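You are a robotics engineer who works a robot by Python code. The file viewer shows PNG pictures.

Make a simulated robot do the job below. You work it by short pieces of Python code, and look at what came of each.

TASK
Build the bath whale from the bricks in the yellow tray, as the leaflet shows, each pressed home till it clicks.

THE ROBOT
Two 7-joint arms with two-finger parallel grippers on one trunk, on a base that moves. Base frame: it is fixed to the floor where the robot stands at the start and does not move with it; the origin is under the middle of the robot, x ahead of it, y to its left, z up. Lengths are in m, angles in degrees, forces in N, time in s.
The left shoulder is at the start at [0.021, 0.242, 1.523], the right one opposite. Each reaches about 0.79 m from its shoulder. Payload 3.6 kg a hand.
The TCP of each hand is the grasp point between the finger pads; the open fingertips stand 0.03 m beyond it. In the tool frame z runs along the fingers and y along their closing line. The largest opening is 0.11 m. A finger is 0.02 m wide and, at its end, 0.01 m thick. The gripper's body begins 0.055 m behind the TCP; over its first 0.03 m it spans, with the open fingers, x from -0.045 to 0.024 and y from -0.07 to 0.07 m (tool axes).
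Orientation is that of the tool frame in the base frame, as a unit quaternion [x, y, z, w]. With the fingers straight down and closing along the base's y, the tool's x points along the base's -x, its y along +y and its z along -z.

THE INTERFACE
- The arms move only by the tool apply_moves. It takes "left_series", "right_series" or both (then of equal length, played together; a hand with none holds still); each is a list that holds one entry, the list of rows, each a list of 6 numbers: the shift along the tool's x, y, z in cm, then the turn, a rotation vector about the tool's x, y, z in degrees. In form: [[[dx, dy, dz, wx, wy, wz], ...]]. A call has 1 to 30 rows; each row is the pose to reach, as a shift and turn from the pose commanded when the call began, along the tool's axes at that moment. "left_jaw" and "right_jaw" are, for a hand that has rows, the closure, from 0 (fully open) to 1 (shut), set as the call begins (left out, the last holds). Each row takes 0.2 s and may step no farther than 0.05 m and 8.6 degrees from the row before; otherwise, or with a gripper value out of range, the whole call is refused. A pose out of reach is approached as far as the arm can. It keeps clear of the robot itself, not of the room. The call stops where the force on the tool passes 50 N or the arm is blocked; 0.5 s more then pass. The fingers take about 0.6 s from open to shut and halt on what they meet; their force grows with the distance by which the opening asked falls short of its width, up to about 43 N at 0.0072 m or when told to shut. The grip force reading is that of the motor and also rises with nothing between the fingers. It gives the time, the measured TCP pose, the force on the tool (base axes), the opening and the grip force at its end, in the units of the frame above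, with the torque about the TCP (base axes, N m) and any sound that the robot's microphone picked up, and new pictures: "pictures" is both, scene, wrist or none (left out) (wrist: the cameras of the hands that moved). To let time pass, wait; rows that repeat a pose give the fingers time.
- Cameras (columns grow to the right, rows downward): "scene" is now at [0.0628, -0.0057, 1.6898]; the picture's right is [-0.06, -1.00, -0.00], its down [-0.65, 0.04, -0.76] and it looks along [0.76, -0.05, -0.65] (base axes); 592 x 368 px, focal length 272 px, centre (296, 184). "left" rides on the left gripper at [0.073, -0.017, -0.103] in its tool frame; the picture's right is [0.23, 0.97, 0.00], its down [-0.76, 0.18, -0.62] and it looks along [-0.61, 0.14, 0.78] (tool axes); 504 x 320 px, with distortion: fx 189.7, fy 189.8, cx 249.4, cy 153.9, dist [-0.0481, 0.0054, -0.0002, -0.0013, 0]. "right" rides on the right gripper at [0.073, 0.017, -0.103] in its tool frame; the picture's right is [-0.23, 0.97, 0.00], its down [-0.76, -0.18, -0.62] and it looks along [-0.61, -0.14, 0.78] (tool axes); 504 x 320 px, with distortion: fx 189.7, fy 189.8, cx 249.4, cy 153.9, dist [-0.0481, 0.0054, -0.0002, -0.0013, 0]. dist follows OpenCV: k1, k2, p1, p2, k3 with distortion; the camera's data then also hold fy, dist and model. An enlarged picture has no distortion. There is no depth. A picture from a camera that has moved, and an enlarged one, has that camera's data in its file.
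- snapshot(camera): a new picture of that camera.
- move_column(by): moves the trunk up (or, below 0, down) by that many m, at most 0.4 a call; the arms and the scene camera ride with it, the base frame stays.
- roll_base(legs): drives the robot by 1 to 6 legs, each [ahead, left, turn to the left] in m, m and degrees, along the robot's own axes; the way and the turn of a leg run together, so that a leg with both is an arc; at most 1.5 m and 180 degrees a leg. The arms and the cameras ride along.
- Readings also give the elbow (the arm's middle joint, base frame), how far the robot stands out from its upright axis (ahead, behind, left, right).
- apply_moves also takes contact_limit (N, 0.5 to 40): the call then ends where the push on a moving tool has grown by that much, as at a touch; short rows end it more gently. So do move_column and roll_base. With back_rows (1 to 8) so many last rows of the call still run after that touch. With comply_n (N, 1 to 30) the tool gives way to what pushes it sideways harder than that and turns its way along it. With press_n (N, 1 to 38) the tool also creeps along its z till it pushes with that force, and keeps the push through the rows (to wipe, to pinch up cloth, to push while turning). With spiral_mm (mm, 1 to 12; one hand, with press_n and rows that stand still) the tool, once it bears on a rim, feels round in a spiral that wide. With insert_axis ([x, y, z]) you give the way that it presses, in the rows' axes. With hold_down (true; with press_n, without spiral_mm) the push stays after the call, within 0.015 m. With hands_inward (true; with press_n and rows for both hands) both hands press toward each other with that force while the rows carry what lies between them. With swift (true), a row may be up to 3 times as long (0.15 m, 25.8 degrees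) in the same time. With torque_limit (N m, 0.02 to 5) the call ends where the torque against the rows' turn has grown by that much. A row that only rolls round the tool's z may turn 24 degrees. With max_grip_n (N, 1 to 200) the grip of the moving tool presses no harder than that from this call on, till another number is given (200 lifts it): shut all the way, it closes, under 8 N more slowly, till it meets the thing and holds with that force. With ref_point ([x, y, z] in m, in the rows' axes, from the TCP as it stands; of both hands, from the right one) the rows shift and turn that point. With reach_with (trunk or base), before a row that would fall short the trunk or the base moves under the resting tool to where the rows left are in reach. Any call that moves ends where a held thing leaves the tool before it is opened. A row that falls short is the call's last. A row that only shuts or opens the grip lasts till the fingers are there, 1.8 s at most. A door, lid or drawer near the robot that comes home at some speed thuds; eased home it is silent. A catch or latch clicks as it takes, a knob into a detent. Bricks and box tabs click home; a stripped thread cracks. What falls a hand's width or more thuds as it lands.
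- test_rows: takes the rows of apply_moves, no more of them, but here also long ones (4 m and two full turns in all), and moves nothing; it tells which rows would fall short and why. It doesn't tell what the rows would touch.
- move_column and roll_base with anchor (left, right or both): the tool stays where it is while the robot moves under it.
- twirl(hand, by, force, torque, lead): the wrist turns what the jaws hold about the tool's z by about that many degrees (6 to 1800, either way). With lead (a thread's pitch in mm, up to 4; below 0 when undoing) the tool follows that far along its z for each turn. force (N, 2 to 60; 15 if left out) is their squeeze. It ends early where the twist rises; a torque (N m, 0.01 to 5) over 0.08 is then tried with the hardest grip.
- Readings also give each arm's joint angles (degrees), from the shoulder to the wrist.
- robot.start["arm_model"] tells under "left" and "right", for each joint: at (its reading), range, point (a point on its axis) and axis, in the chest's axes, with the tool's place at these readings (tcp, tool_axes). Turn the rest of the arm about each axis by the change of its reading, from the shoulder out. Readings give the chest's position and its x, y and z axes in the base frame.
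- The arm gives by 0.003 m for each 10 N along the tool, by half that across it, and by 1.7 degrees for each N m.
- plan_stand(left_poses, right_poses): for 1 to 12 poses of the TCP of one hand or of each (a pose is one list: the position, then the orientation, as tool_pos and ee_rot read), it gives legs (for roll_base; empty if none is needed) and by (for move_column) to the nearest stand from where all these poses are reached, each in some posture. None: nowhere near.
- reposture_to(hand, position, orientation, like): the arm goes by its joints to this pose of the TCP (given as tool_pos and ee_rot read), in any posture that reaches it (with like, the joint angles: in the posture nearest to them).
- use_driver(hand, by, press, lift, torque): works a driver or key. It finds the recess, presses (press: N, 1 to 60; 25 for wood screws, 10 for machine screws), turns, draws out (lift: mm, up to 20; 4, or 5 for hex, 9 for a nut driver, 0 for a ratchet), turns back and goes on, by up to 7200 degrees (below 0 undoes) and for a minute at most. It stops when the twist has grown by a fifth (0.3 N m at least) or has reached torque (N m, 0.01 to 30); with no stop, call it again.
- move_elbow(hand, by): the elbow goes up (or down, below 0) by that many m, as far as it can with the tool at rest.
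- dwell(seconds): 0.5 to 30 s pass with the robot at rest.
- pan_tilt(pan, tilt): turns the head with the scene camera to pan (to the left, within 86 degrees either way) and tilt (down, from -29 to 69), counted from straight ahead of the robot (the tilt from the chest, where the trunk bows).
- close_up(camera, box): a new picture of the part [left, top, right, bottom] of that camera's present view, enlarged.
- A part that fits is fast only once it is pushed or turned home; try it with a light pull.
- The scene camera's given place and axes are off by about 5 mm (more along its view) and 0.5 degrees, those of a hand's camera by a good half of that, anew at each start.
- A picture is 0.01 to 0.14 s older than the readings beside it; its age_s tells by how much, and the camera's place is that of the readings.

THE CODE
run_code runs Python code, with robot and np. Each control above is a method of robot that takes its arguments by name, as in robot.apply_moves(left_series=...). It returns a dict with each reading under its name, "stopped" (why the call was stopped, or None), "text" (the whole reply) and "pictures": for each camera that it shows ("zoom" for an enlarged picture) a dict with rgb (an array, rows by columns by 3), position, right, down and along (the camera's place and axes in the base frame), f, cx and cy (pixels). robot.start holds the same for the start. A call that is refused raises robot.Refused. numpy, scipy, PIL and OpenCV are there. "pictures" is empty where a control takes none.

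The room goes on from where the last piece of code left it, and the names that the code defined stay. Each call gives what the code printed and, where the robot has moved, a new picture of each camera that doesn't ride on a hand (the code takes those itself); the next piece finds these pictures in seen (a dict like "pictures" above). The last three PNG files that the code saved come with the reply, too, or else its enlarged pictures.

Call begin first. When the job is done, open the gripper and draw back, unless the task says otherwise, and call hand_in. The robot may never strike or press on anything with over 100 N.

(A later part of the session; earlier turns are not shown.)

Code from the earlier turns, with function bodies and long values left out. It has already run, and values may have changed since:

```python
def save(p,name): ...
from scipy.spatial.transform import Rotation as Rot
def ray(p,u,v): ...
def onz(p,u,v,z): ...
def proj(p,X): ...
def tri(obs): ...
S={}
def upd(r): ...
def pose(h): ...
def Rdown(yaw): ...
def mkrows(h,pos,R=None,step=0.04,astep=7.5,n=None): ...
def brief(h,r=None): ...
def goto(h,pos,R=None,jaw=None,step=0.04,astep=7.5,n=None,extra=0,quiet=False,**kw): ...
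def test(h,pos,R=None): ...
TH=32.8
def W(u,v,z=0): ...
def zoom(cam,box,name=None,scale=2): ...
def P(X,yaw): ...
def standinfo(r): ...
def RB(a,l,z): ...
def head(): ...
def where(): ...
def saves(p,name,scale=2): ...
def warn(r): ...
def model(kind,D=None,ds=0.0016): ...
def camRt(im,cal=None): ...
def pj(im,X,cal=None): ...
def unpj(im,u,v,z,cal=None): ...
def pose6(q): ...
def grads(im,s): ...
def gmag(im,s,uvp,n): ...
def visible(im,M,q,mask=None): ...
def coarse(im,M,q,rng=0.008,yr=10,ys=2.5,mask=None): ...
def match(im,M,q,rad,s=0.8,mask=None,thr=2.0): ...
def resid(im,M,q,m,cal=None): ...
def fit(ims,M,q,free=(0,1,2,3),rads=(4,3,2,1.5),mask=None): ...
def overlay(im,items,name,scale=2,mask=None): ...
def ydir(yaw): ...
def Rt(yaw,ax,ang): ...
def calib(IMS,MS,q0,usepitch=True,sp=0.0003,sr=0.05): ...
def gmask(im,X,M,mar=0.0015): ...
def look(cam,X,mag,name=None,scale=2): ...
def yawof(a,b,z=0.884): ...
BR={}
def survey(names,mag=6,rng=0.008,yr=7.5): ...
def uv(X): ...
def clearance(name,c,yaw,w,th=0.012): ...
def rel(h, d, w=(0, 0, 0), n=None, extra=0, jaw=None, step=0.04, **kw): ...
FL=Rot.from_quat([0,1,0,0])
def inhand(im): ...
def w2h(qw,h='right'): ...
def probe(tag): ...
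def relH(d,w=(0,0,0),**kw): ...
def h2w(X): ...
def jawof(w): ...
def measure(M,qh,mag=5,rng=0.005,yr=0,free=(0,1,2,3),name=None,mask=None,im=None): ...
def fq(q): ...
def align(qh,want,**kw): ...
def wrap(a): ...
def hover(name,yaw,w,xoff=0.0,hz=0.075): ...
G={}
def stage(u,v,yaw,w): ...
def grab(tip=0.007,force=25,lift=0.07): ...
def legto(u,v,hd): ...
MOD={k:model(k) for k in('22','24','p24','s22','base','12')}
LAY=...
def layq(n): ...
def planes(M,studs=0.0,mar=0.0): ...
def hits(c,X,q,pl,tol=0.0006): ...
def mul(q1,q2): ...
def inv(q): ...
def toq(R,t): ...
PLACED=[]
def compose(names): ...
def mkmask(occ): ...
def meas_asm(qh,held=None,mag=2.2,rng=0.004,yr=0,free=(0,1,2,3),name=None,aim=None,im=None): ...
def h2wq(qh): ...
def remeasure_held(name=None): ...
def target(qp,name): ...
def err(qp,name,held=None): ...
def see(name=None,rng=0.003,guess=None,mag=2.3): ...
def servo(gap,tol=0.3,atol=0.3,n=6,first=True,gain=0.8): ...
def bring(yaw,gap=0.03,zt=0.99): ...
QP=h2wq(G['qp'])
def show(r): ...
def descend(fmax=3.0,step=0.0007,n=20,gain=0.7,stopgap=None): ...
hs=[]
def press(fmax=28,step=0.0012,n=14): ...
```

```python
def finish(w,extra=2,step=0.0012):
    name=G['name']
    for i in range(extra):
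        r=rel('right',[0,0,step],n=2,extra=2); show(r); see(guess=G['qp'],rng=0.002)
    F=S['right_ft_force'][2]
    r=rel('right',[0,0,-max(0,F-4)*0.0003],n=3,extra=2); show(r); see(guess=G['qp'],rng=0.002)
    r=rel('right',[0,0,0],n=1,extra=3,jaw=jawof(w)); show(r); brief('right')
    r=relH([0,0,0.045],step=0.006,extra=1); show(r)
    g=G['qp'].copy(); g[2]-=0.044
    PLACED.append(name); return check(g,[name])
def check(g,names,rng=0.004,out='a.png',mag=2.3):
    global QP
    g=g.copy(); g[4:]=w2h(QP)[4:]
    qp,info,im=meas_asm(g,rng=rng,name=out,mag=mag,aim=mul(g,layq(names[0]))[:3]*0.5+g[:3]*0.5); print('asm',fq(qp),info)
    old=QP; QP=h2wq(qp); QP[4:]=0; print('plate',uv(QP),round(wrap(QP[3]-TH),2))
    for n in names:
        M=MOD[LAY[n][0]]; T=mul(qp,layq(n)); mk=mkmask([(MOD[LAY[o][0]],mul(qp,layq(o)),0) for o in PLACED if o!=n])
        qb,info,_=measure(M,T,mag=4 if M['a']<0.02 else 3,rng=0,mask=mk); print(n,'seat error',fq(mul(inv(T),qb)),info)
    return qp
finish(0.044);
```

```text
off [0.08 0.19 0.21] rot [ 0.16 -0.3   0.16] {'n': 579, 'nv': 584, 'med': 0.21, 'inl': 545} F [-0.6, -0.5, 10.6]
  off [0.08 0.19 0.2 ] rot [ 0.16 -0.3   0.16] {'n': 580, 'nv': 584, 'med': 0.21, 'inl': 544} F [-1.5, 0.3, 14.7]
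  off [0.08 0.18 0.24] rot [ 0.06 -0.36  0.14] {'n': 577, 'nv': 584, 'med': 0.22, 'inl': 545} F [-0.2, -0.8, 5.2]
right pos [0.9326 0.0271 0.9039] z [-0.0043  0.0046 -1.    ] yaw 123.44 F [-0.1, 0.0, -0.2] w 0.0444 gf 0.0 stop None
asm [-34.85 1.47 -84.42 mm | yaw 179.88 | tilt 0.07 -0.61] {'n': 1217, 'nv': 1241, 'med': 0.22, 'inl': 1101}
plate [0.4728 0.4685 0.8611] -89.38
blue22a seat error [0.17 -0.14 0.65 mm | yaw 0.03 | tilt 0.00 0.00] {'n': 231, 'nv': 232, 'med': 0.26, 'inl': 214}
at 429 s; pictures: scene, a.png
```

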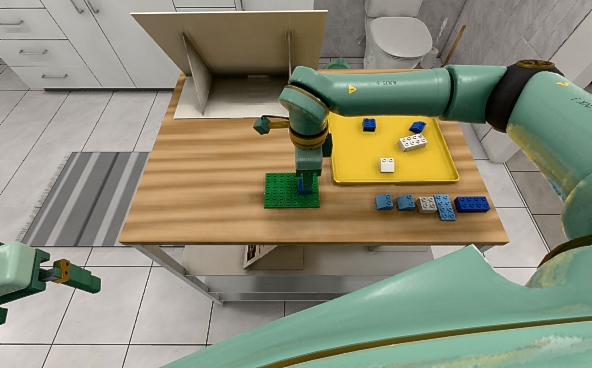

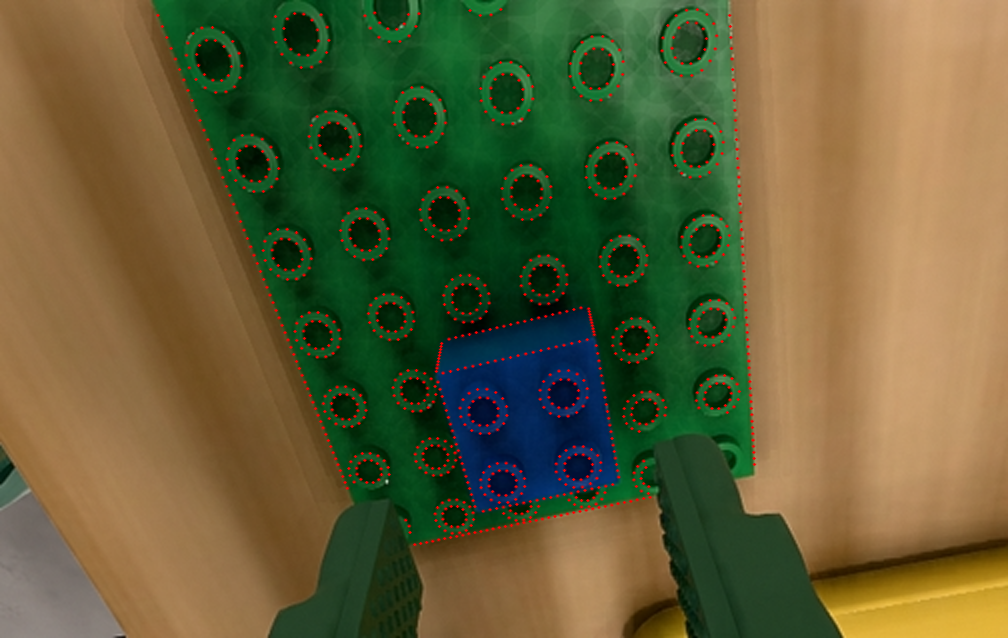

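```python
relH([0,0,0.04])
test('right',BR['white24']['q'][:3]+[0,0,0.036],Rdown(TH+107))
goto('right',W(0.36,0.2,1.0),Rdown(TH+100),quiet=True)
hover('white24',TH+107,0.044); print(S['right_joint angles'])
grab(tip=0.008,force=200)
```

```text
every row is in reach
[0.87 -0.72 -75.88 mm | yaw 179.76 | tilt 0.05 -0.47] {'n': 379, 'nv': 384, 'med': 0.17, 'inl': 373}
[-0.57 0.10 -74.87 mm | yaw 179.76 | tilt 0.22 0.08] {'n': 377, 'nv': 384, 'med': 0.17, 'inl': 369}
[70.0, 68.3, -83.0, 84.4, -123.1, 87.0, -95.9]
over [0.21 0.01 -54.28 mm | yaw 179.76 | tilt 0.22 0.08] {'n': 381, 'nv': 384, 'med': 0.17, 'inl': 371}
down [0.06 -0.73 -37.69 mm | yaw 179.75 | tilt 0.22 0.08] {'n': 380, 'nv': 384, 'med': 0.17, 'inl': 368}
right pos [0.6674 0.1887 0.9029] z [-0.0014 -0.0038 -1.    ] yaw 139.76 F [0.0, 0.3, -0.1] w 0.0305 gf 43.6 stop None
held [0.15 0.24 -37.42 mm | yaw 179.73 | tilt 0.21 0.17] {'n': 349, 'nv': 357, 'med': 0.17, 'inl': 318} 0.0305
at 441 s; pictures: scene, a.png
```

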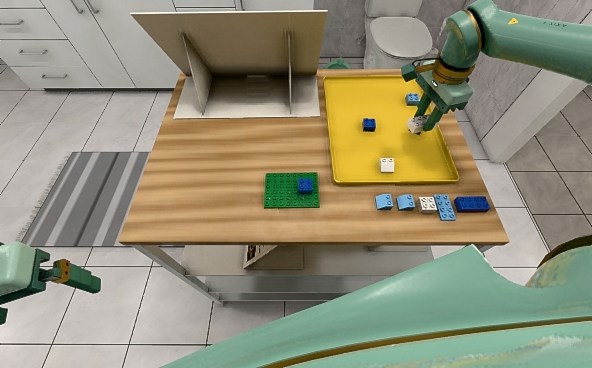

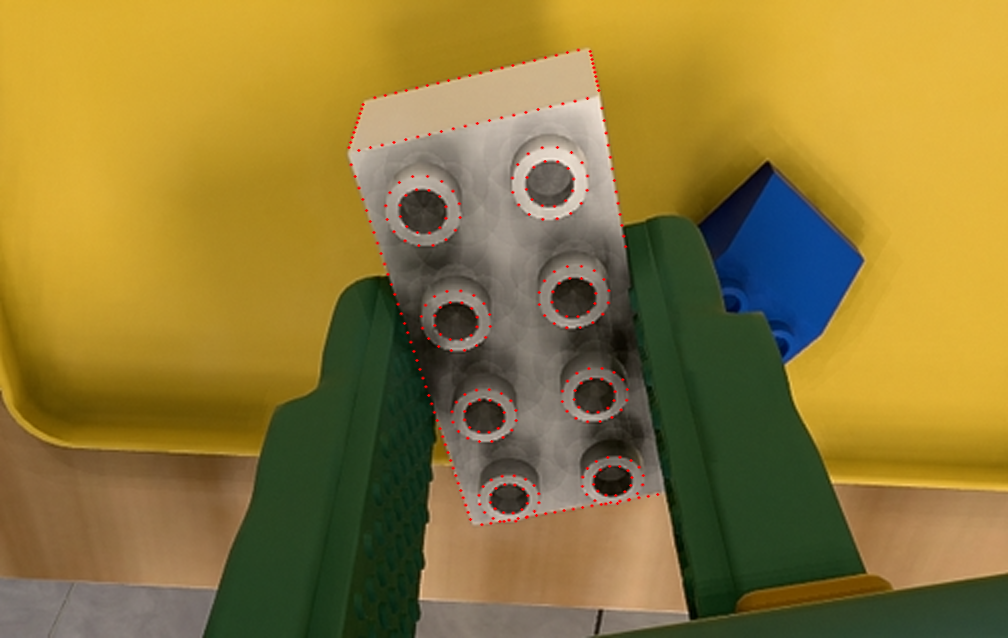

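```python
def servo(gap,bias=(0,0),tol=0.3,atol=0.25,n=6,first=True,gain=0.7,ztol=0.9):
    qp,d,w=see(rng=0.005) if first else (G['qp'],)+err(G['qp'],G['name'])
    for it in range(n):
        e=d-[bias[0],bias[1],gap*1000]
        if np.abs(e[:2]).max()<tol and abs(e[2])<ztol and abs(w[2])<atol and np.abs(w[:2]).max()<0.6: break
        big=np.abs(e).max()>2
        ww=-w*gain*(np.abs(w)>[0.45,0.45,0.15]); dd=-e/1000*np.array([gain,gain,1 if big else gain])
        Rm=Rot.from_rotvec(ww,degrees=True); t=G['held'][:3]; dd=dd+t-Rm.apply(t)
        relH(dd,ww,step=0.003,extra=2,**({'contact_limit':3} if dd[2]<-0.002 else {}))
        st=S['stopped']
        qp,d,w=see(guess=mul(inv(toq(Rm.as_matrix(),dd)),qp),rng=0.003)
        if st: break
    return d,w
def held_avg():
    M=G['M']; hs=[]
    for mag in ((3.5,4,4.5) if M['a']<0.02 else (2.4,2.7,3)):
        q_,info,im=measure(M,G['held'],mag=mag,rng=0.001,free=(0,1,2,3,4,5)); hs.append(q_)
    h=np.mean(hs,0); t=h[4:].copy()
    if np.abs(t).max()<0.8:
        h[4:]*=0.5; h,info,_=measure(M,h,rng=0,im=im)
    print('held avg',fq(h),'raw tilt',t.round(2),info); G['held']=h
def approach(yaw,bias,gap0=0.032):
    global QP
    bring(yaw,gap=gap0); held_avg()
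    servo(gap0-0.004,bias,tol=0.7); QP=h2wq(G['qp']); QP[4:]=0
    servo(0.014,bias,tol=0.8,first=False,ztol=2,n=3); assert not S['stopped']
    servo(0.009,np.array(bias)*0.2,tol=0.5,first=False,ztol=1.2,n=4); assert not S['stopped']
    see('a.png',guess=G['qp'])
approach(TH+90,(-2,0))
```

```text
[69.5, 30.1, -83.7, 99.4, -145.7, 105.0, -34.9]
held [0.12 0.30 -37.38 mm | yaw 179.76 | tilt 0.18 0.04] {'n': 344, 'nv': 357, 'med': 0.16, 'inl': 303}
held avg [0.12 0.33 -37.40 mm | yaw 179.76 | tilt 0.09 0.02] raw tilt [0.18 0.03] {'n': 338, 'nv': 354, 'med': 0.17, 'inl': 295}
  off [-0.2   1.78 33.55] rot [ 0.01  0.29 -0.37] {'n': 538, 'nv': 543, 'med': 0.22, 'inl': 525} F [-0.1, -0.8, 0.2]
  off [-0.73  0.36 28.32] rot [0.   0.29 0.12] {'n': 559, 'nv': 588, 'med': 0.21, 'inl': 522} F [1.1, -0.5, -0.6]
  off [-2.   -0.37 28.8 ] rot [0.   0.29 0.09] {'n': 573, 'nv': 593, 'med': 0.23, 'inl': 531} F [0.0, -0.1, 0.5]
  off [-1.19 -0.57 13.8 ] rot [0.   0.29 0.09] {'n': 535, 'nv': 543, 'med': 0.23, 'inl': 503} F [-0.2, -1.4, 0.2]
  off [-1.38 -0.22 13.34] rot [0.   0.29 0.08] {'n': 537, 'nv': 542, 'med': 0.23, 'inl': 509} F [0.5, -0.5, 0.0]
  off [-1.07  0.95  9.18] rot [0.   0.29 0.08] {'n': 558, 'nv': 567, 'med': 0.24, 'inl': 531} F [0.0, 0.0, -0.1]
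  off [-0.28  0.16  8.65] rot [0.   0.29 0.08] {'n': 557, 'nv': 561, 'med': 0.24, 'inl': 527} F [0.0, -0.5, -1.2]
  off [-0.28  0.15  8.65] rot [0.   0.29 0.08] {'n': 557, 'nv': 561, 'med': 0.24, 'inl': 527} F [0.0, -0.5, -1.2]
at 452 s; pictures: scene, a.png
```

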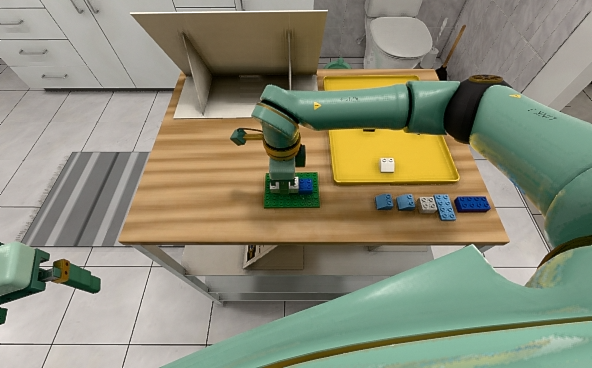

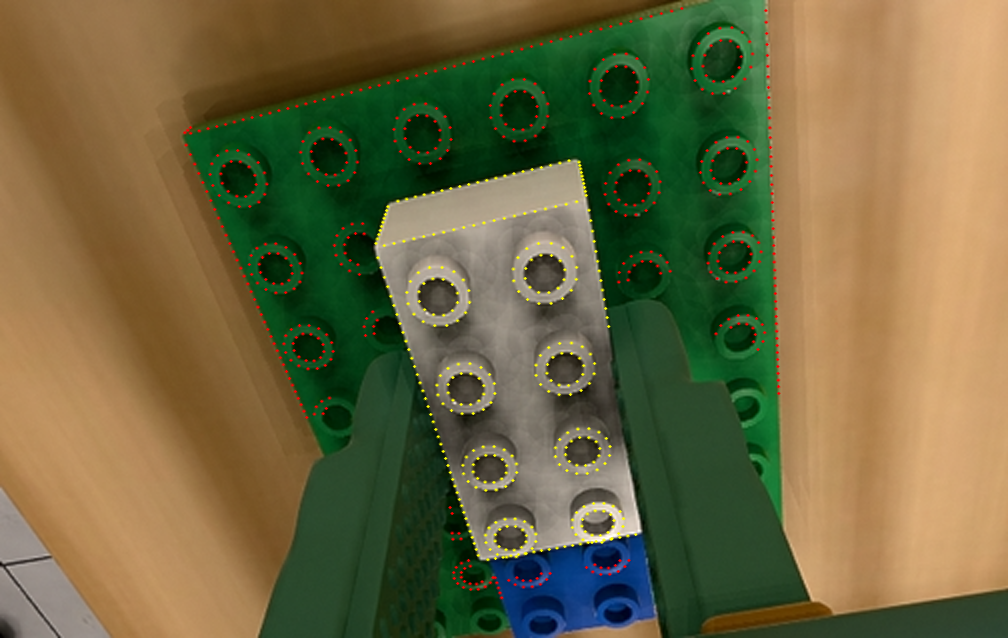

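```python
d,w=descend()
if np.abs(d[:2]).max()<0.5 and d[2]<4.1:
    r=press(fmax=32); remeasure_held()
see('a.png',guess=G['qp']);
```

```text
off [ 0.27 -0.46  8.2 ] rot [0.   0.29 0.05] {'n': 553, 'nv': 557, 'med': 0.23, 'inl': 522} F [0.1, -0.1, -0.5]
  off [ 0.09 -0.14  7.7 ] rot [0.   0.29 0.04] {'n': 565, 'nv': 569, 'med': 0.24, 'inl': 531} F [-0.2, 0.2, -0.2]
  off [-0.3   0.51  6.83] rot [0.   0.29 0.05] {'n': 559, 'nv': 568, 'med': 0.23, 'inl': 530} F [0.2, -0.4, -1.2]
  off [-0.68  0.05  5.7 ] rot [0.   0.29 0.05] {'n': 562, 'nv': 565, 'med': 0.22, 'inl': 531} F [-0.5, 0.2, 0.6]
  off [-0.96 -0.54  5.34] rot [0.   0.29 0.04] {'n': 566, 'nv': 572, 'med': 0.24, 'inl': 532} F [-0.6, -0.3, 0.7]
  off [-1.08  0.68  4.78] rot [0.   0.29 0.05] {'n': 551, 'nv': 562, 'med': 0.21, 'inl': 525} F [0.4, 0.1, -1.1]
  off [0.27 0.02 5.39] rot [ 0.    0.29 -0.01] {'n': 559, 'nv': 565, 'med': 0.23, 'inl': 530} F [0.4, 0.3, 0.3]
  off [ 0.07 -0.67  4.94] rot [ 0.    0.29 -0.  ] {'n': 559, 'nv': 566, 'med': 0.22, 'inl': 528} F [0.1, 0.0, -0.3]
  off [-0.17  0.63  4.47] rot [0.   0.29 0.01] {'n': 565, 'nv': 571, 'med': 0.23, 'inl': 527} F [-0.8, -0.8, 0.3]
  off [-0.03  0.12  3.93] rot [ 0.11  0.35 -0.05] {'n': 557, 'nv': 563, 'med': 0.21, 'inl': 529} F [0.3, 0.3, 0.7]
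  off [-0.02  0.11  3.74] rot [ 0.05  0.45 -0.08] {'n': 555, 'nv': 563, 'med': 0.23, 'inl': 521} F [0.2, -1.1, 3.1]
  off [-0.03  0.13  3.67] rot [ 0.    0.29 -0.06] {'n': 558, 'nv': 564, 'med': 0.23, 'inl': 533} F [0.6, 0.4, 4.0]
  off [-0.03  0.13  3.54] rot [ 0.06  0.19 -0.05] {'n': 558, 'nv': 564, 'med': 0.23, 'inl': 529} F [0.1, 0.7, 7.0]
  off [-0.02  0.13  3.51] rot [ 0.    0.29 -0.05] {'n': 559, 'nv': 564, 'med': 0.24, 'inl': 530} F [1.0, -0.2, 5.4]
  off [-0.01  0.12  3.45] rot [ 0.    0.29 -0.05] {'n': 557, 'nv': 561, 'med': 0.23, 'inl': 532} F [0.8, -0.7, 8.2]
  off [-0.03  0.13  3.27] rot [-0.15  0.34 -0.06] {'n': 557, 'nv': 564, 'med': 0.23, 'inl': 522} F [2.1, 2.3, 10.8]
  off [-0.03  0.14  3.26] rot [ 0.21  0.4  -0.01] {'n': 557, 'nv': 565, 'med': 0.2, 'inl': 524} F [-0.2, 0.9, 12.3]
  off [-0.02  0.11  3.01] rot [-0.2   0.19 -0.09] {'n': 554, 'nv': 563, 'med': 0.24, 'inl': 524} F [0.1, 4.5, 17.2]
  off [-0.07  0.15  1.32] rot [-0.15  0.34 -0.07] {'n': 550, 'nv': 553, 'med': 0.23, 'inl': 529} F [0.4, 4.6, 16.8]
   >> ['heard: click']
  off [-0.08  0.13  0.27] rot [-0.2   0.19 -0.08] {'n': 532, 'nv': 538, 'med': 0.25, 'inl': 495} F [1.4, 4.9, 17.8]
held [0.23 0.25 -37.49 mm | yaw 179.75 | tilt 0.24 0.28] {'n': 343, 'nv': 356, 'med': 0.18, 'inl': 305}
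  off [-0.08  0.13  0.27] rot [-0.2   0.19 -0.08] {'n': 533, 'nv': 538, 'med': 0.25, 'inl': 497} F [1.4, 4.9, 17.8]
at 468 s; pictures: scene, a.png
```

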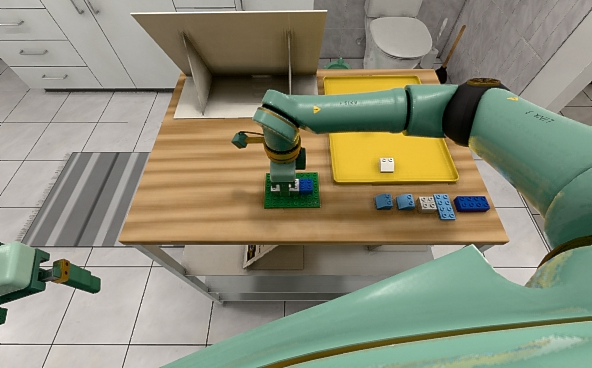

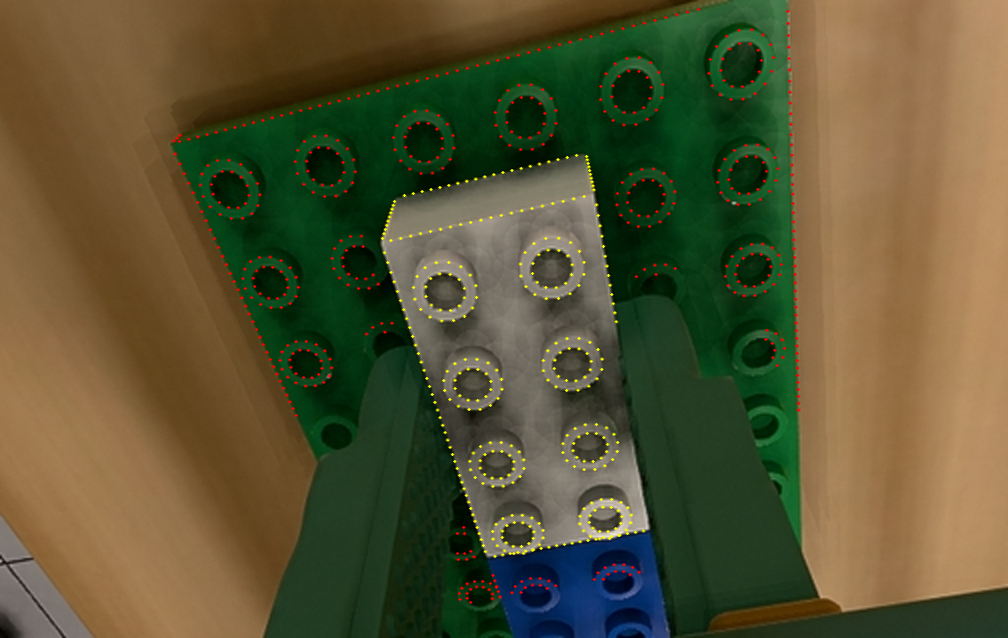

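```python
finish(0.044)
import shutil; shutil.copy('a.png','b.png')
relH([0,0,0.04])
goto('right',W(0.5,0.3,1.0),Rdown(TH+90),quiet=True)
hover('slopeB',TH+90,0.044,xoff=-0.002); print(S['right_joint angles'])
grab(tip=0.0075,force=200)
```

```text
off [-0.09  0.14  0.26] rot [-0.1   0.24 -0.06] {'n': 532, 'nv': 538, 'med': 0.24, 'inl': 499} F [2.5, 2.4, 17.3]
  off [-0.1   0.14  0.24] rot [-0.1   0.24 -0.07] {'n': 533, 'nv': 538, 'med': 0.24, 'inl': 498} F [0.7, 4.7, 22.3]
  off [-0.11  0.14  0.24] rot [-0.1   0.24 -0.07] {'n': 529, 'nv': 538, 'med': 0.23, 'inl': 500} F [-0.8, 3.7, 12.8]
right pos [ 0.9601 -0.0147  0.9043] z [ 0.0026 -0.0037 -1.    ] yaw 123.54 F [0.6, 0.1, 0.5] w 0.0442 gf 0.1 stop None
asm [15.01 -0.53 -83.60 mm | yaw 179.84 | tilt -0.01 0.26] {'n': 1407, 'nv': 1468, 'med': 0.22, 'inl': 1301}
plate [0.4726 0.4696 0.8611] -89.42
white24 seat error [0.02 -0.11 0.24 mm | yaw -0.02 | tilt 0.00 0.00] {'n': 381, 'nv': 384, 'med': 0.21, 'inl': 366}
[-2.02 -0.21 -77.03 mm | yaw -179.32 | tilt -0.30 -0.16] {'n': 175, 'nv': 182, 'med': 0.34, 'inl': 129}
[-2.77 -0.24 -74.89 mm | yaw -180.16 | tilt 0.04 0.41] {'n': 174, 'nv': 182, 'med': 0.27, 'inl': 134}
[-2.91 0.58 -73.52 mm | yaw -180.08 | tilt -0.15 -0.21] {'n': 174, 'nv': 182, 'med': 0.34, 'inl': 137}
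[60.7, 72.9, -83.2, 126.9, -140.6, 90.6, -40.8]
over [-1.89 -1.83 -55.74 mm | yaw -180.13 | tilt -0.15 -0.21] {'n': 175, 'nv': 182, 'med': 0.36, 'inl': 144}
down [-1.56 1.14 -37.05 mm | yaw -180.07 | tilt -0.15 -0.21] {'n': 176, 'nv': 182, 'med': 0.32, 'inl': 158}
right pos [0.8689 0.1976 0.8972] z [-0.0062  0.0011 -1.    ] yaw 123.13 F [0.4, 0.8, 1.6] w 0.0302 gf 42.8 stop None
held [-1.18 0.17 -36.89 mm | yaw -180.34 | tilt 0.70 -0.92] {'n': 156, 'nv': 165, 'med': 0.21, 'inl': 133} 0.0302
at 488 s; pictures: scene, b.png, a.png
```

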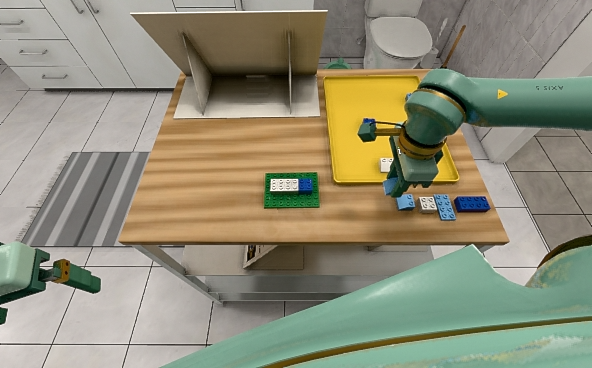

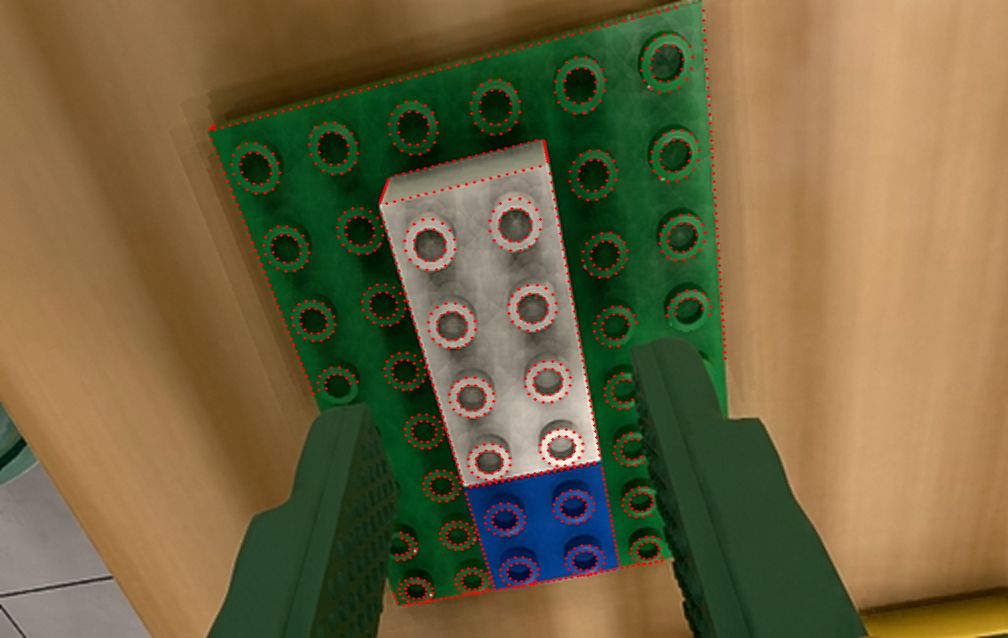

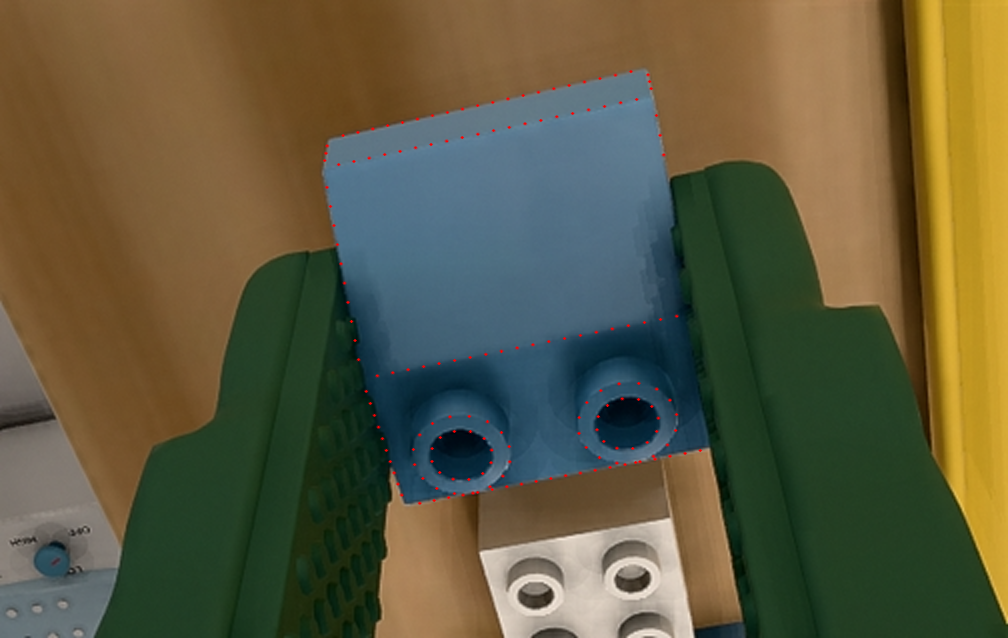

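```python
def held_avg():
    M=G['M']; hs=[]; ims=[]
    for mag in ((3.5,4,4.5) if M['a']<0.02 else (2.4,2.7,3)):
        q_,info,im=measure(M,G['held'],mag=mag,rng=0.001,free=(0,1,2,3,4,5)); hs.append(q_); ims.append(im)
    h=np.mean(hs,0); t=h[4:].copy()
    if np.abs(t).max()<1.2:
        h[4:]*=0.25; h,info=fit(ims,M,h,mask=gmask)
    print('held avg',fq(h),'raw tilt',t.round(2),info); G['held']=h
approach(TH,(-2,0))
```

```text
[68.7, 28.6, -81.3, 92.3, -146.0, 105.3, 48.7]
held [-1.06 -0.01 -37.36 mm | yaw -180.26 | tilt 0.81 -1.42] {'n': 157, 'nv': 165, 'med': 0.26, 'inl': 123}
held avg [-1.06 -0.02 -37.33 mm | yaw -180.24 | tilt 0.87 -1.37] raw tilt [ 0.87 -1.37] {'n': 147, 'nv': 165, 'med': 0.3, 'inl': 119}
  off [-0.13  0.83 29.05] rot [-0.73  1.45 -0.55] {'n': 858, 'nv': 889, 'med': 0.21, 'inl': 734} F [0.1, 0.1, -0.2]
  off [-1.36 -0.4  28.41] rot [-0.11  0.31 -0.01] {'n': 843, 'nv': 875, 'med': 0.19, 'inl': 721} F [-0.2, 0.4, 0.8]
  off [-1.55  0.82 14.07] rot [-0.11  0.31 -0.04] {'n': 741, 'nv': 757, 'med': 0.19, 'inl': 630} F [-0.4, 0.6, 0.5]
  off [-0.93  0.5  13.65] rot [-0.11  0.31 -0.03] {'n': 737, 'nv': 757, 'med': 0.18, 'inl': 621} F [0.0, 0.3, 0.5]
  off [-2.25  0.3  14.21] rot [-0.11  0.31 -0.05] {'n': 723, 'nv': 739, 'med': 0.18, 'inl': 620} F [0.1, 0.3, 0.3]
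  off [-1.09 -0.16  8.17] rot [-0.11  0.31 -0.06] {'n': 679, 'nv': 699, 'med': 0.19, 'inl': 567} F [0.0, -0.2, -0.4]
  off [-0.64 -1.46  9.2 ] rot [-0.11  0.31 -0.05] {'n': 703, 'nv': 723, 'med': 0.19, 'inl': 593} F [0.1, -0.1, -0.2]
  off [-0.21 -0.11  9.33] rot [-0.11  0.31 -0.01] {'n': 703, 'nv': 728, 'med': 0.18, 'inl': 586} F [0.2, 0.2, 0.1]
  off [-0.21 -0.11  9.33] rot [-0.11  0.31 -0.02] {'n': 704, 'nv': 729, 'med': 0.19, 'inl': 591} F [0.2, 0.2, 0.1]
at 500 s; pictures: scene, a.png
```

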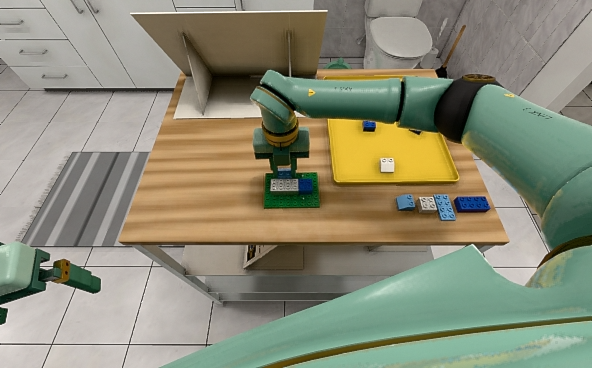

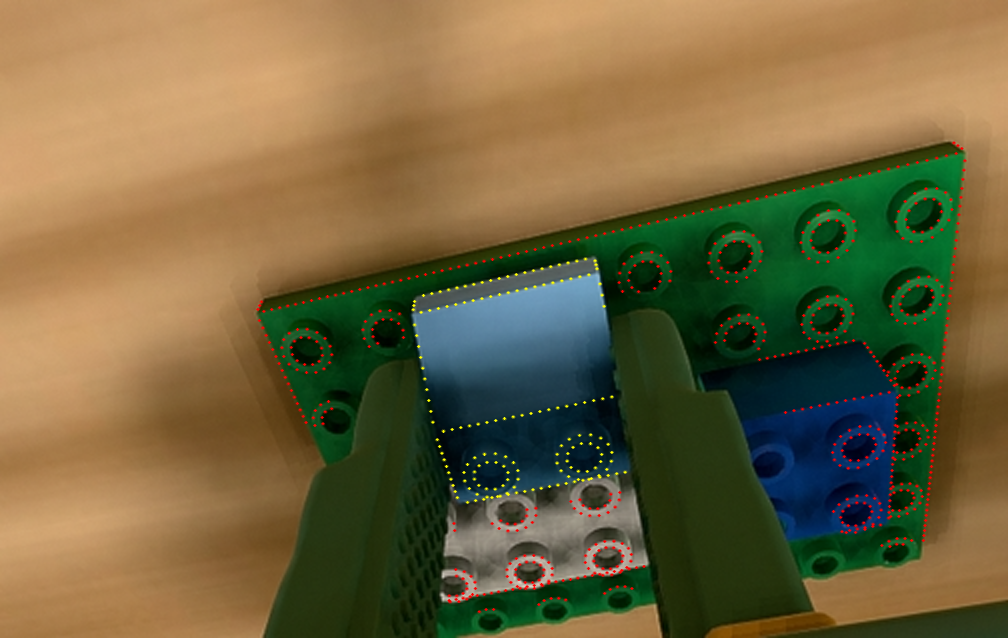

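```python
def held_level(t=(0,0)):
    M=G['M']; h=G['held'].copy(); h[4:]=t
    ims=[inhand(look('right',h2w(h[:3]+[0,0,M['h']*0.7]),mag)) for mag in ((3.5,4,4.5) if M['a']<0.02 else (2.4,2.7,3))]
    h,info=fit(ims,M,h,mask=gmask); G['held']=h; print('held',fq(h),info); return ims
ims=held_level(); overlay(ims[1],[(G['M'],G['held'])],'b.png',mask=gmask)
see(guess=G['qp'])
servo(0.009,(-0.5,0),tol=0.5,first=False,ztol=1.2,n=4)
d,w=descend()
if np.abs(d[:2]).max()<0.5 and d[2]<4.1:
    r=press(fmax=25); remeasure_held()
see('a.png',guess=G['qp']);
```

```text
held [-1.14 0.38 -36.69 mm | yaw -180.00 | tilt 0.00 0.00] {'n': 454, 'nv': 495, 'med': 0.42, 'inl': 274}
  off [-0.3   0.28  9.96] rot [ 0.76 -1.07  0.22] {'n': 697, 'nv': 722, 'med': 0.19, 'inl': 579} F [0.2, 0.2, 0.1]
  off [-1.08  0.45  8.49] rot [ 0.31 -0.57  0.28] {'n': 680, 'nv': 695, 'med': 0.18, 'inl': 575} F [-0.2, 0.7, -0.3]
  off [-0.53  0.28  8.94] rot [ 0.36  0.01 -0.24] {'n': 685, 'nv': 700, 'med': 0.2, 'inl': 590} F [0.3, -0.8, -0.4]
  off [0.04 0.03 8.61] rot [ 0.36  0.01 -0.23] {'n': 684, 'nv': 703, 'med': 0.17, 'inl': 586} F [0.2, 1.0, 0.2]
  off [-0.14 -0.26  8.08] rot [ 0.36  0.01 -0.2 ] {'n': 683, 'nv': 701, 'med': 0.2, 'inl': 587} F [0.1, 0.1, 0.0]
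  off [-0.44 -0.49  7.6 ] rot [ 0.36  0.01 -0.21] {'n': 684, 'nv': 703, 'med': 0.2, 'inl': 587} F [0.4, -0.7, -0.5]
  off [-1.02 -0.16  6.68] rot [ 0.36  0.01 -0.2 ] {'n': 681, 'nv': 702, 'med': 0.2, 'inl': 586} F [0.0, -0.1, 0.7]
  off [-0.26 -0.15  6.17] rot [ 0.36  0.01 -0.23] {'n': 687, 'nv': 703, 'med': 0.19, 'inl': 581} F [0.6, -0.2, 0.0]
  off [0.19 0.37 5.15] rot [ 0.47 -0.02 -0.16] {'n': 685, 'nv': 700, 'med': 0.19, 'inl': 595} F [-0.3, -0.9, 0.6]
  off [0.36 0.15 3.59] rot [ 0.47 -0.02  0.11] {'n': 643, 'nv': 655, 'med': 0.2, 'inl': 566} F [-0.2, -0.1, 0.5]
  off [0.33 0.14 3.38] rot [ 0.47 -0.03  0.2 ] {'n': 646, 'nv': 654, 'med': 0.2, 'inl': 567} F [0.2, 0.4, 0.6]
  off [0.3  0.14 3.34] rot [ 0.47 -0.03  0.21] {'n': 633, 'nv': 645, 'med': 0.21, 'inl': 561} F [0.1, -0.3, 1.0]
  off [0.32 0.17 3.15] rot [0.36 0.01 0.24] {'n': 628, 'nv': 637, 'med': 0.19, 'inl': 571} F [0.3, -0.9, 3.5]
  off [0.28 0.14 2.95] rot [0.36 0.01 0.15] {'n': 632, 'nv': 640, 'med': 0.18, 'inl': 555} F [0.7, 1.5, 5.9]
  off [0.32 0.17 2.8 ] rot [ 0.22 -0.07  0.19] {'n': 632, 'nv': 636, 'med': 0.17, 'inl': 548} F [2.1, 1.1, 7.5]
  off [0.31 0.15 2.58] rot [0.25 0.04 0.21] {'n': 600, 'nv': 607, 'med': 0.18, 'inl': 541} F [0.1, 0.8, 9.0]
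  off [0.35 0.16 1.12] rot [ 0.22 -0.07  0.19] {'n': 582, 'nv': 589, 'med': 0.19, 'inl': 495} F [1.3, -0.7, 8.6]
  off [0.34 0.16 1.11] rot [0.25 0.04 0.21] {'n': 581, 'nv': 589, 'med': 0.2, 'inl': 510} F [0.0, 0.1, 10.0]
   >> ['heard: click']
  off [ 0.28  0.14 -0.13] rot [ 0.33 -0.1   0.15] {'n': 558, 'nv': 566, 'med': 0.17, 'inl': 478} F [1.4, 3.1, 10.8]
held [-1.48 0.41 -35.53 mm | yaw -179.93 | tilt 0.46 0.58] {'n': 146, 'nv': 166, 'med': 0.33, 'inl': 103}
  off [ 0.29  0.14 -0.13] rot [ 0.33 -0.1   0.15] {'n': 555, 'nv': 566, 'med': 0.17, 'inl': 477} F [1.4, 3.1, 10.8]
at 514 s; pictures: scene, b.png, a.png
```

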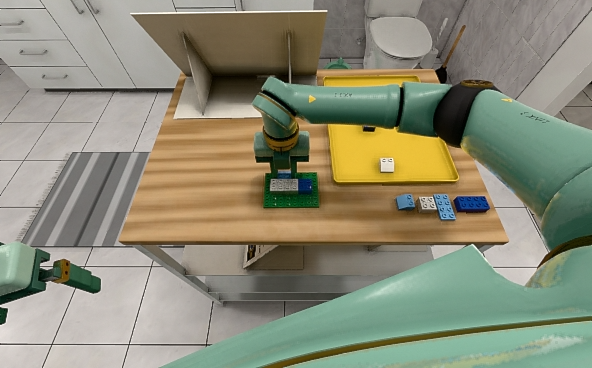

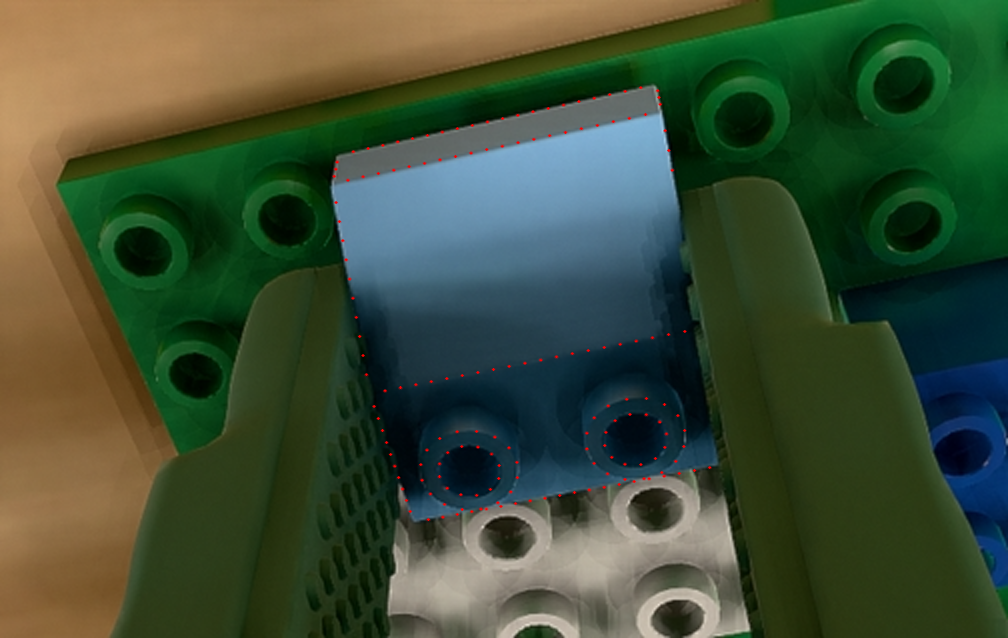

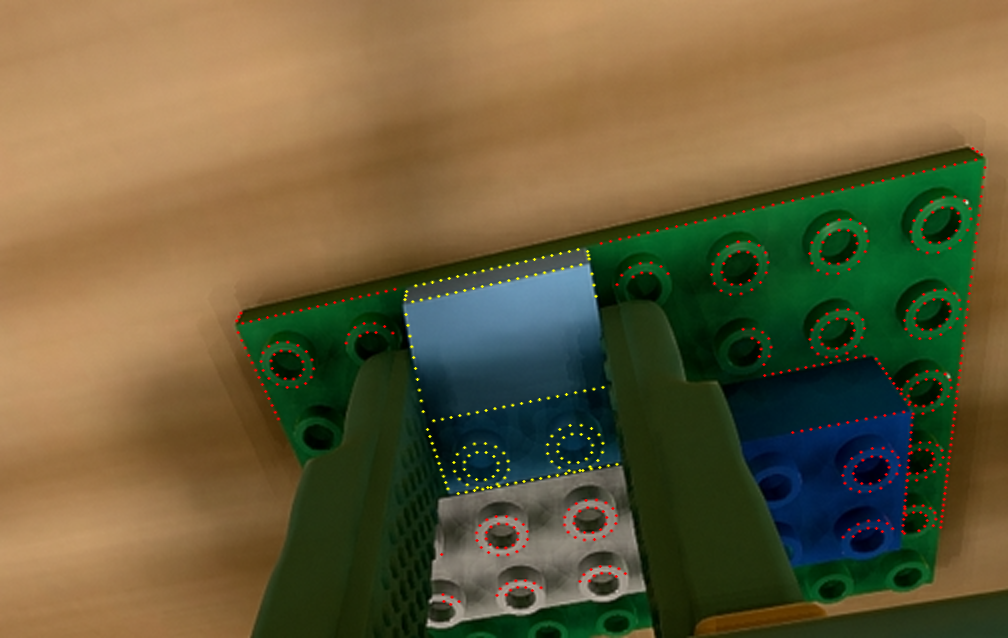

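```python
finish(0.044); shutil.copy('a.png','b.png')
relH([0,0,0.04])
test('right',W(0.51,0.22,1.0),Rdown(TH-90))
goto('right',W(0.51,0.22,1.0),Rdown(TH-90),quiet=True); print(S['right_joint angles'])
hover('slopeA',TH-90,0.044,xoff=0.002); print(S['right_joint angles'])
grab(tip=0.0075,force=200)
```

```text
off [ 0.29  0.14 -0.13] rot [ 0.33 -0.1   0.16] {'n': 557, 'nv': 566, 'med': 0.17, 'inl': 482} F [-0.1, 2.5, 13.3]
  off [ 0.29  0.14 -0.15] rot [ 0.33 -0.1   0.16] {'n': 557, 'nv': 566, 'med': 0.17, 'inl': 479} F [-0.8, 3.5, 17.6]
  off [ 0.29  0.14 -0.11] rot [ 0.33 -0.1   0.16] {'n': 556, 'nv': 566, 'med': 0.17, 'inl': 476} F [-0.1, 0.9, 6.2]
right pos [ 0.9352 -0.0317  0.9031] z [-0.0017  0.0058 -1.    ] yaw 33.24 F [-0.5, 0.2, -0.2] w 0.0442 gf 0.1 stop None
asm [31.04 15.14 -85.84 mm | yaw -90.12 | tilt -0.10 -0.33] {'n': 1232, 'nv': 1299, 'med': 0.19, 'inl': 1102}
plate [0.4743 0.4694 0.8614] -89.68
slopeB seat error [0.15 -0.21 1.38 mm | yaw 0.10 | tilt 0.00 0.00] {'n': 151, 'nv': 182, 'med': 0.21, 'inl': 128}
every row is in reach
[42.4, 82.4, -53.7, 131.8, -135.1, 98.8, 127.9]
[1.06 -2.06 -72.53 mm | yaw -0.02 | tilt -0.29 -0.42] {'n': 190, 'nv': 196, 'med': 0.24, 'inl': 143}
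[1.53 1.22 -75.25 mm | yaw -0.00 | tilt 0.20 0.11] {'n': 186, 'nv': 196, 'med': 0.25, 'inl': 144}
[2.50 0.36 -74.94 mm | yaw -0.07 | tilt 0.20 0.11] {'n': 190, 'nv': 196, 'med': 0.26, 'inl': 143}
[34.9, 80.7, -57.7, 127.6, -139.6, 88.1, 131.8]
over [1.56 -0.30 -55.78 mm | yaw -0.09 | tilt 0.20 0.11] {'n': 184, 'nv': 196, 'med': 0.29, 'inl': 133}
down [1.15 -0.57 -37.62 mm | yaw -0.01 | tilt 0.20 0.11] {'n': 182, 'nv': 196, 'med': 0.29, 'inl': 132}
right pos [0.8421 0.2376 0.8974] z [-0.0019 -0.0035 -1.    ] yaw -57.23 F [-0.3, 0.4, 0.6] w 0.0302 gf 43.1 stop None
held [1.22 0.46 -36.77 mm | yaw 0.06 | tilt 0.29 -0.30] {'n': 170, 'nv': 178, 'med': 0.24, 'inl': 134} 0.0302
at 534 s; pictures: scene, b.png, a.png
```

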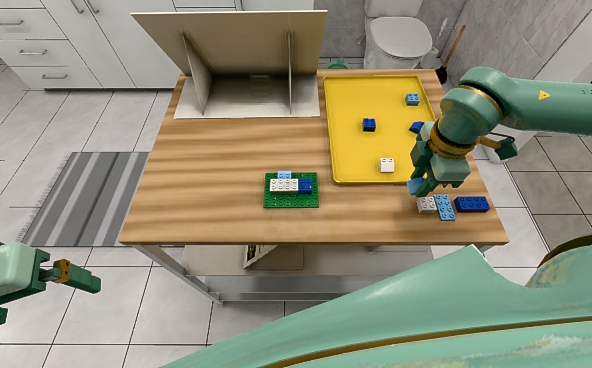

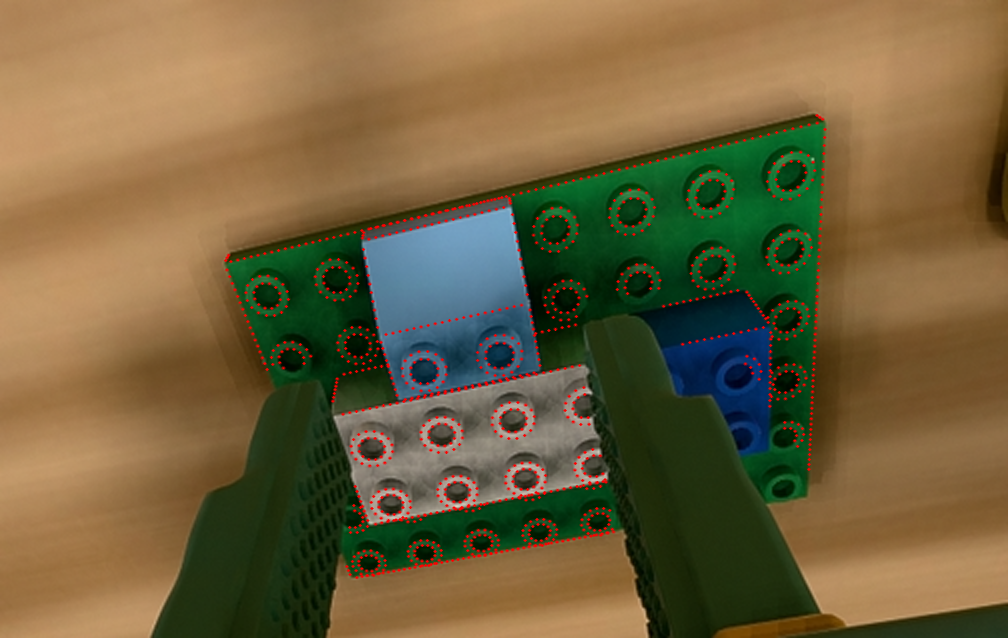

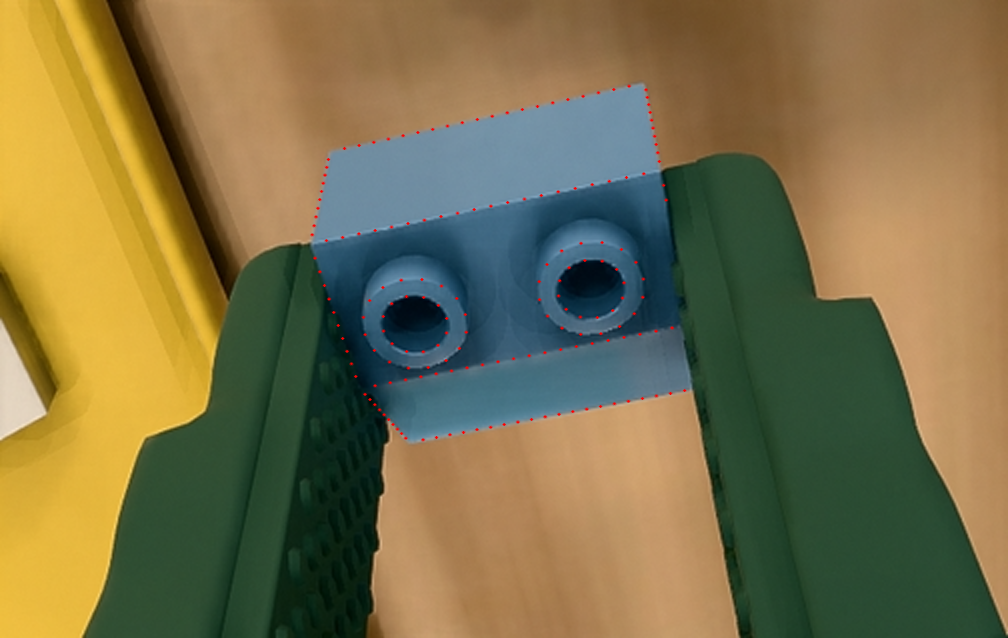

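```python
def held_avg():
    M=G['M']; q_,info,im=measure(M,G['held'],mag=4 if M['a']<0.02 else 2.7,rng=0.001,free=(0,1,2,3,4,5)); print('raw tilt',q_[4:].round(2))
    assert np.abs(q_[4:]).max()<2.0
    held_level()
approach(TH,(2,0))
```

```text
[68.1, 29.9, -85.0, 105.1, -148.4, 106.8, 60.2]
held [1.08 0.46 -36.28 mm | yaw -0.01 | tilt 0.20 -0.57] {'n': 172, 'nv': 178, 'med': 0.19, 'inl': 159}
raw tilt [ 0.21 -0.57]
held [1.08 0.34 -36.69 mm | yaw -0.20 | tilt 0.00 0.00] {'n': 479, 'nv': 534, 'med': 0.3, 'inl': 394}
  off [ 0.88  0.7  31.43] rot [ 0.29  0.15 -0.21] {'n': 1034, 'nv': 1077, 'med': 0.24, 'inl': 945} F [0.2, -0.4, 0.4]
  off [ 2.02 -0.89 27.67] rot [ 0.29  0.15 -0.18] {'n': 1010, 'nv': 1050, 'med': 0.24, 'inl': 914} F [-0.8, 0.7, 0.0]
  off [ 1.78  0.03 28.34] rot [ 0.29  0.15 -0.2 ] {'n': 1002, 'nv': 1041, 'med': 0.23, 'inl': 900} F [-1.2, 0.4, -1.1]
  off [ 1.28 -0.14 14.  ] rot [0.29 0.15 0.31] {'n': 1024, 'nv': 1058, 'med': 0.24, 'inl': 909} F [0.6, -0.7, -0.2]
  off [ 2.15  0.63 13.71] rot [ 0.18  0.19 -0.2 ] {'n': 1000, 'nv': 1026, 'med': 0.23, 'inl': 867} F [-0.6, -0.3, -0.1]
  off [ 0.58  0.28 10.05] rot [ 0.18  0.19 -0.2 ] {'n': 1030, 'nv': 1061, 'med': 0.22, 'inl': 907} F [-0.4, 0.3, 0.4]
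  off [ 0.58  0.28 10.06] rot [ 0.18  0.19 -0.2 ] {'n': 1032, 'nv': 1061, 'med': 0.22, 'inl': 904} F [-0.4, 0.3, 0.4]
at 544 s; pictures: scene, a.png
```

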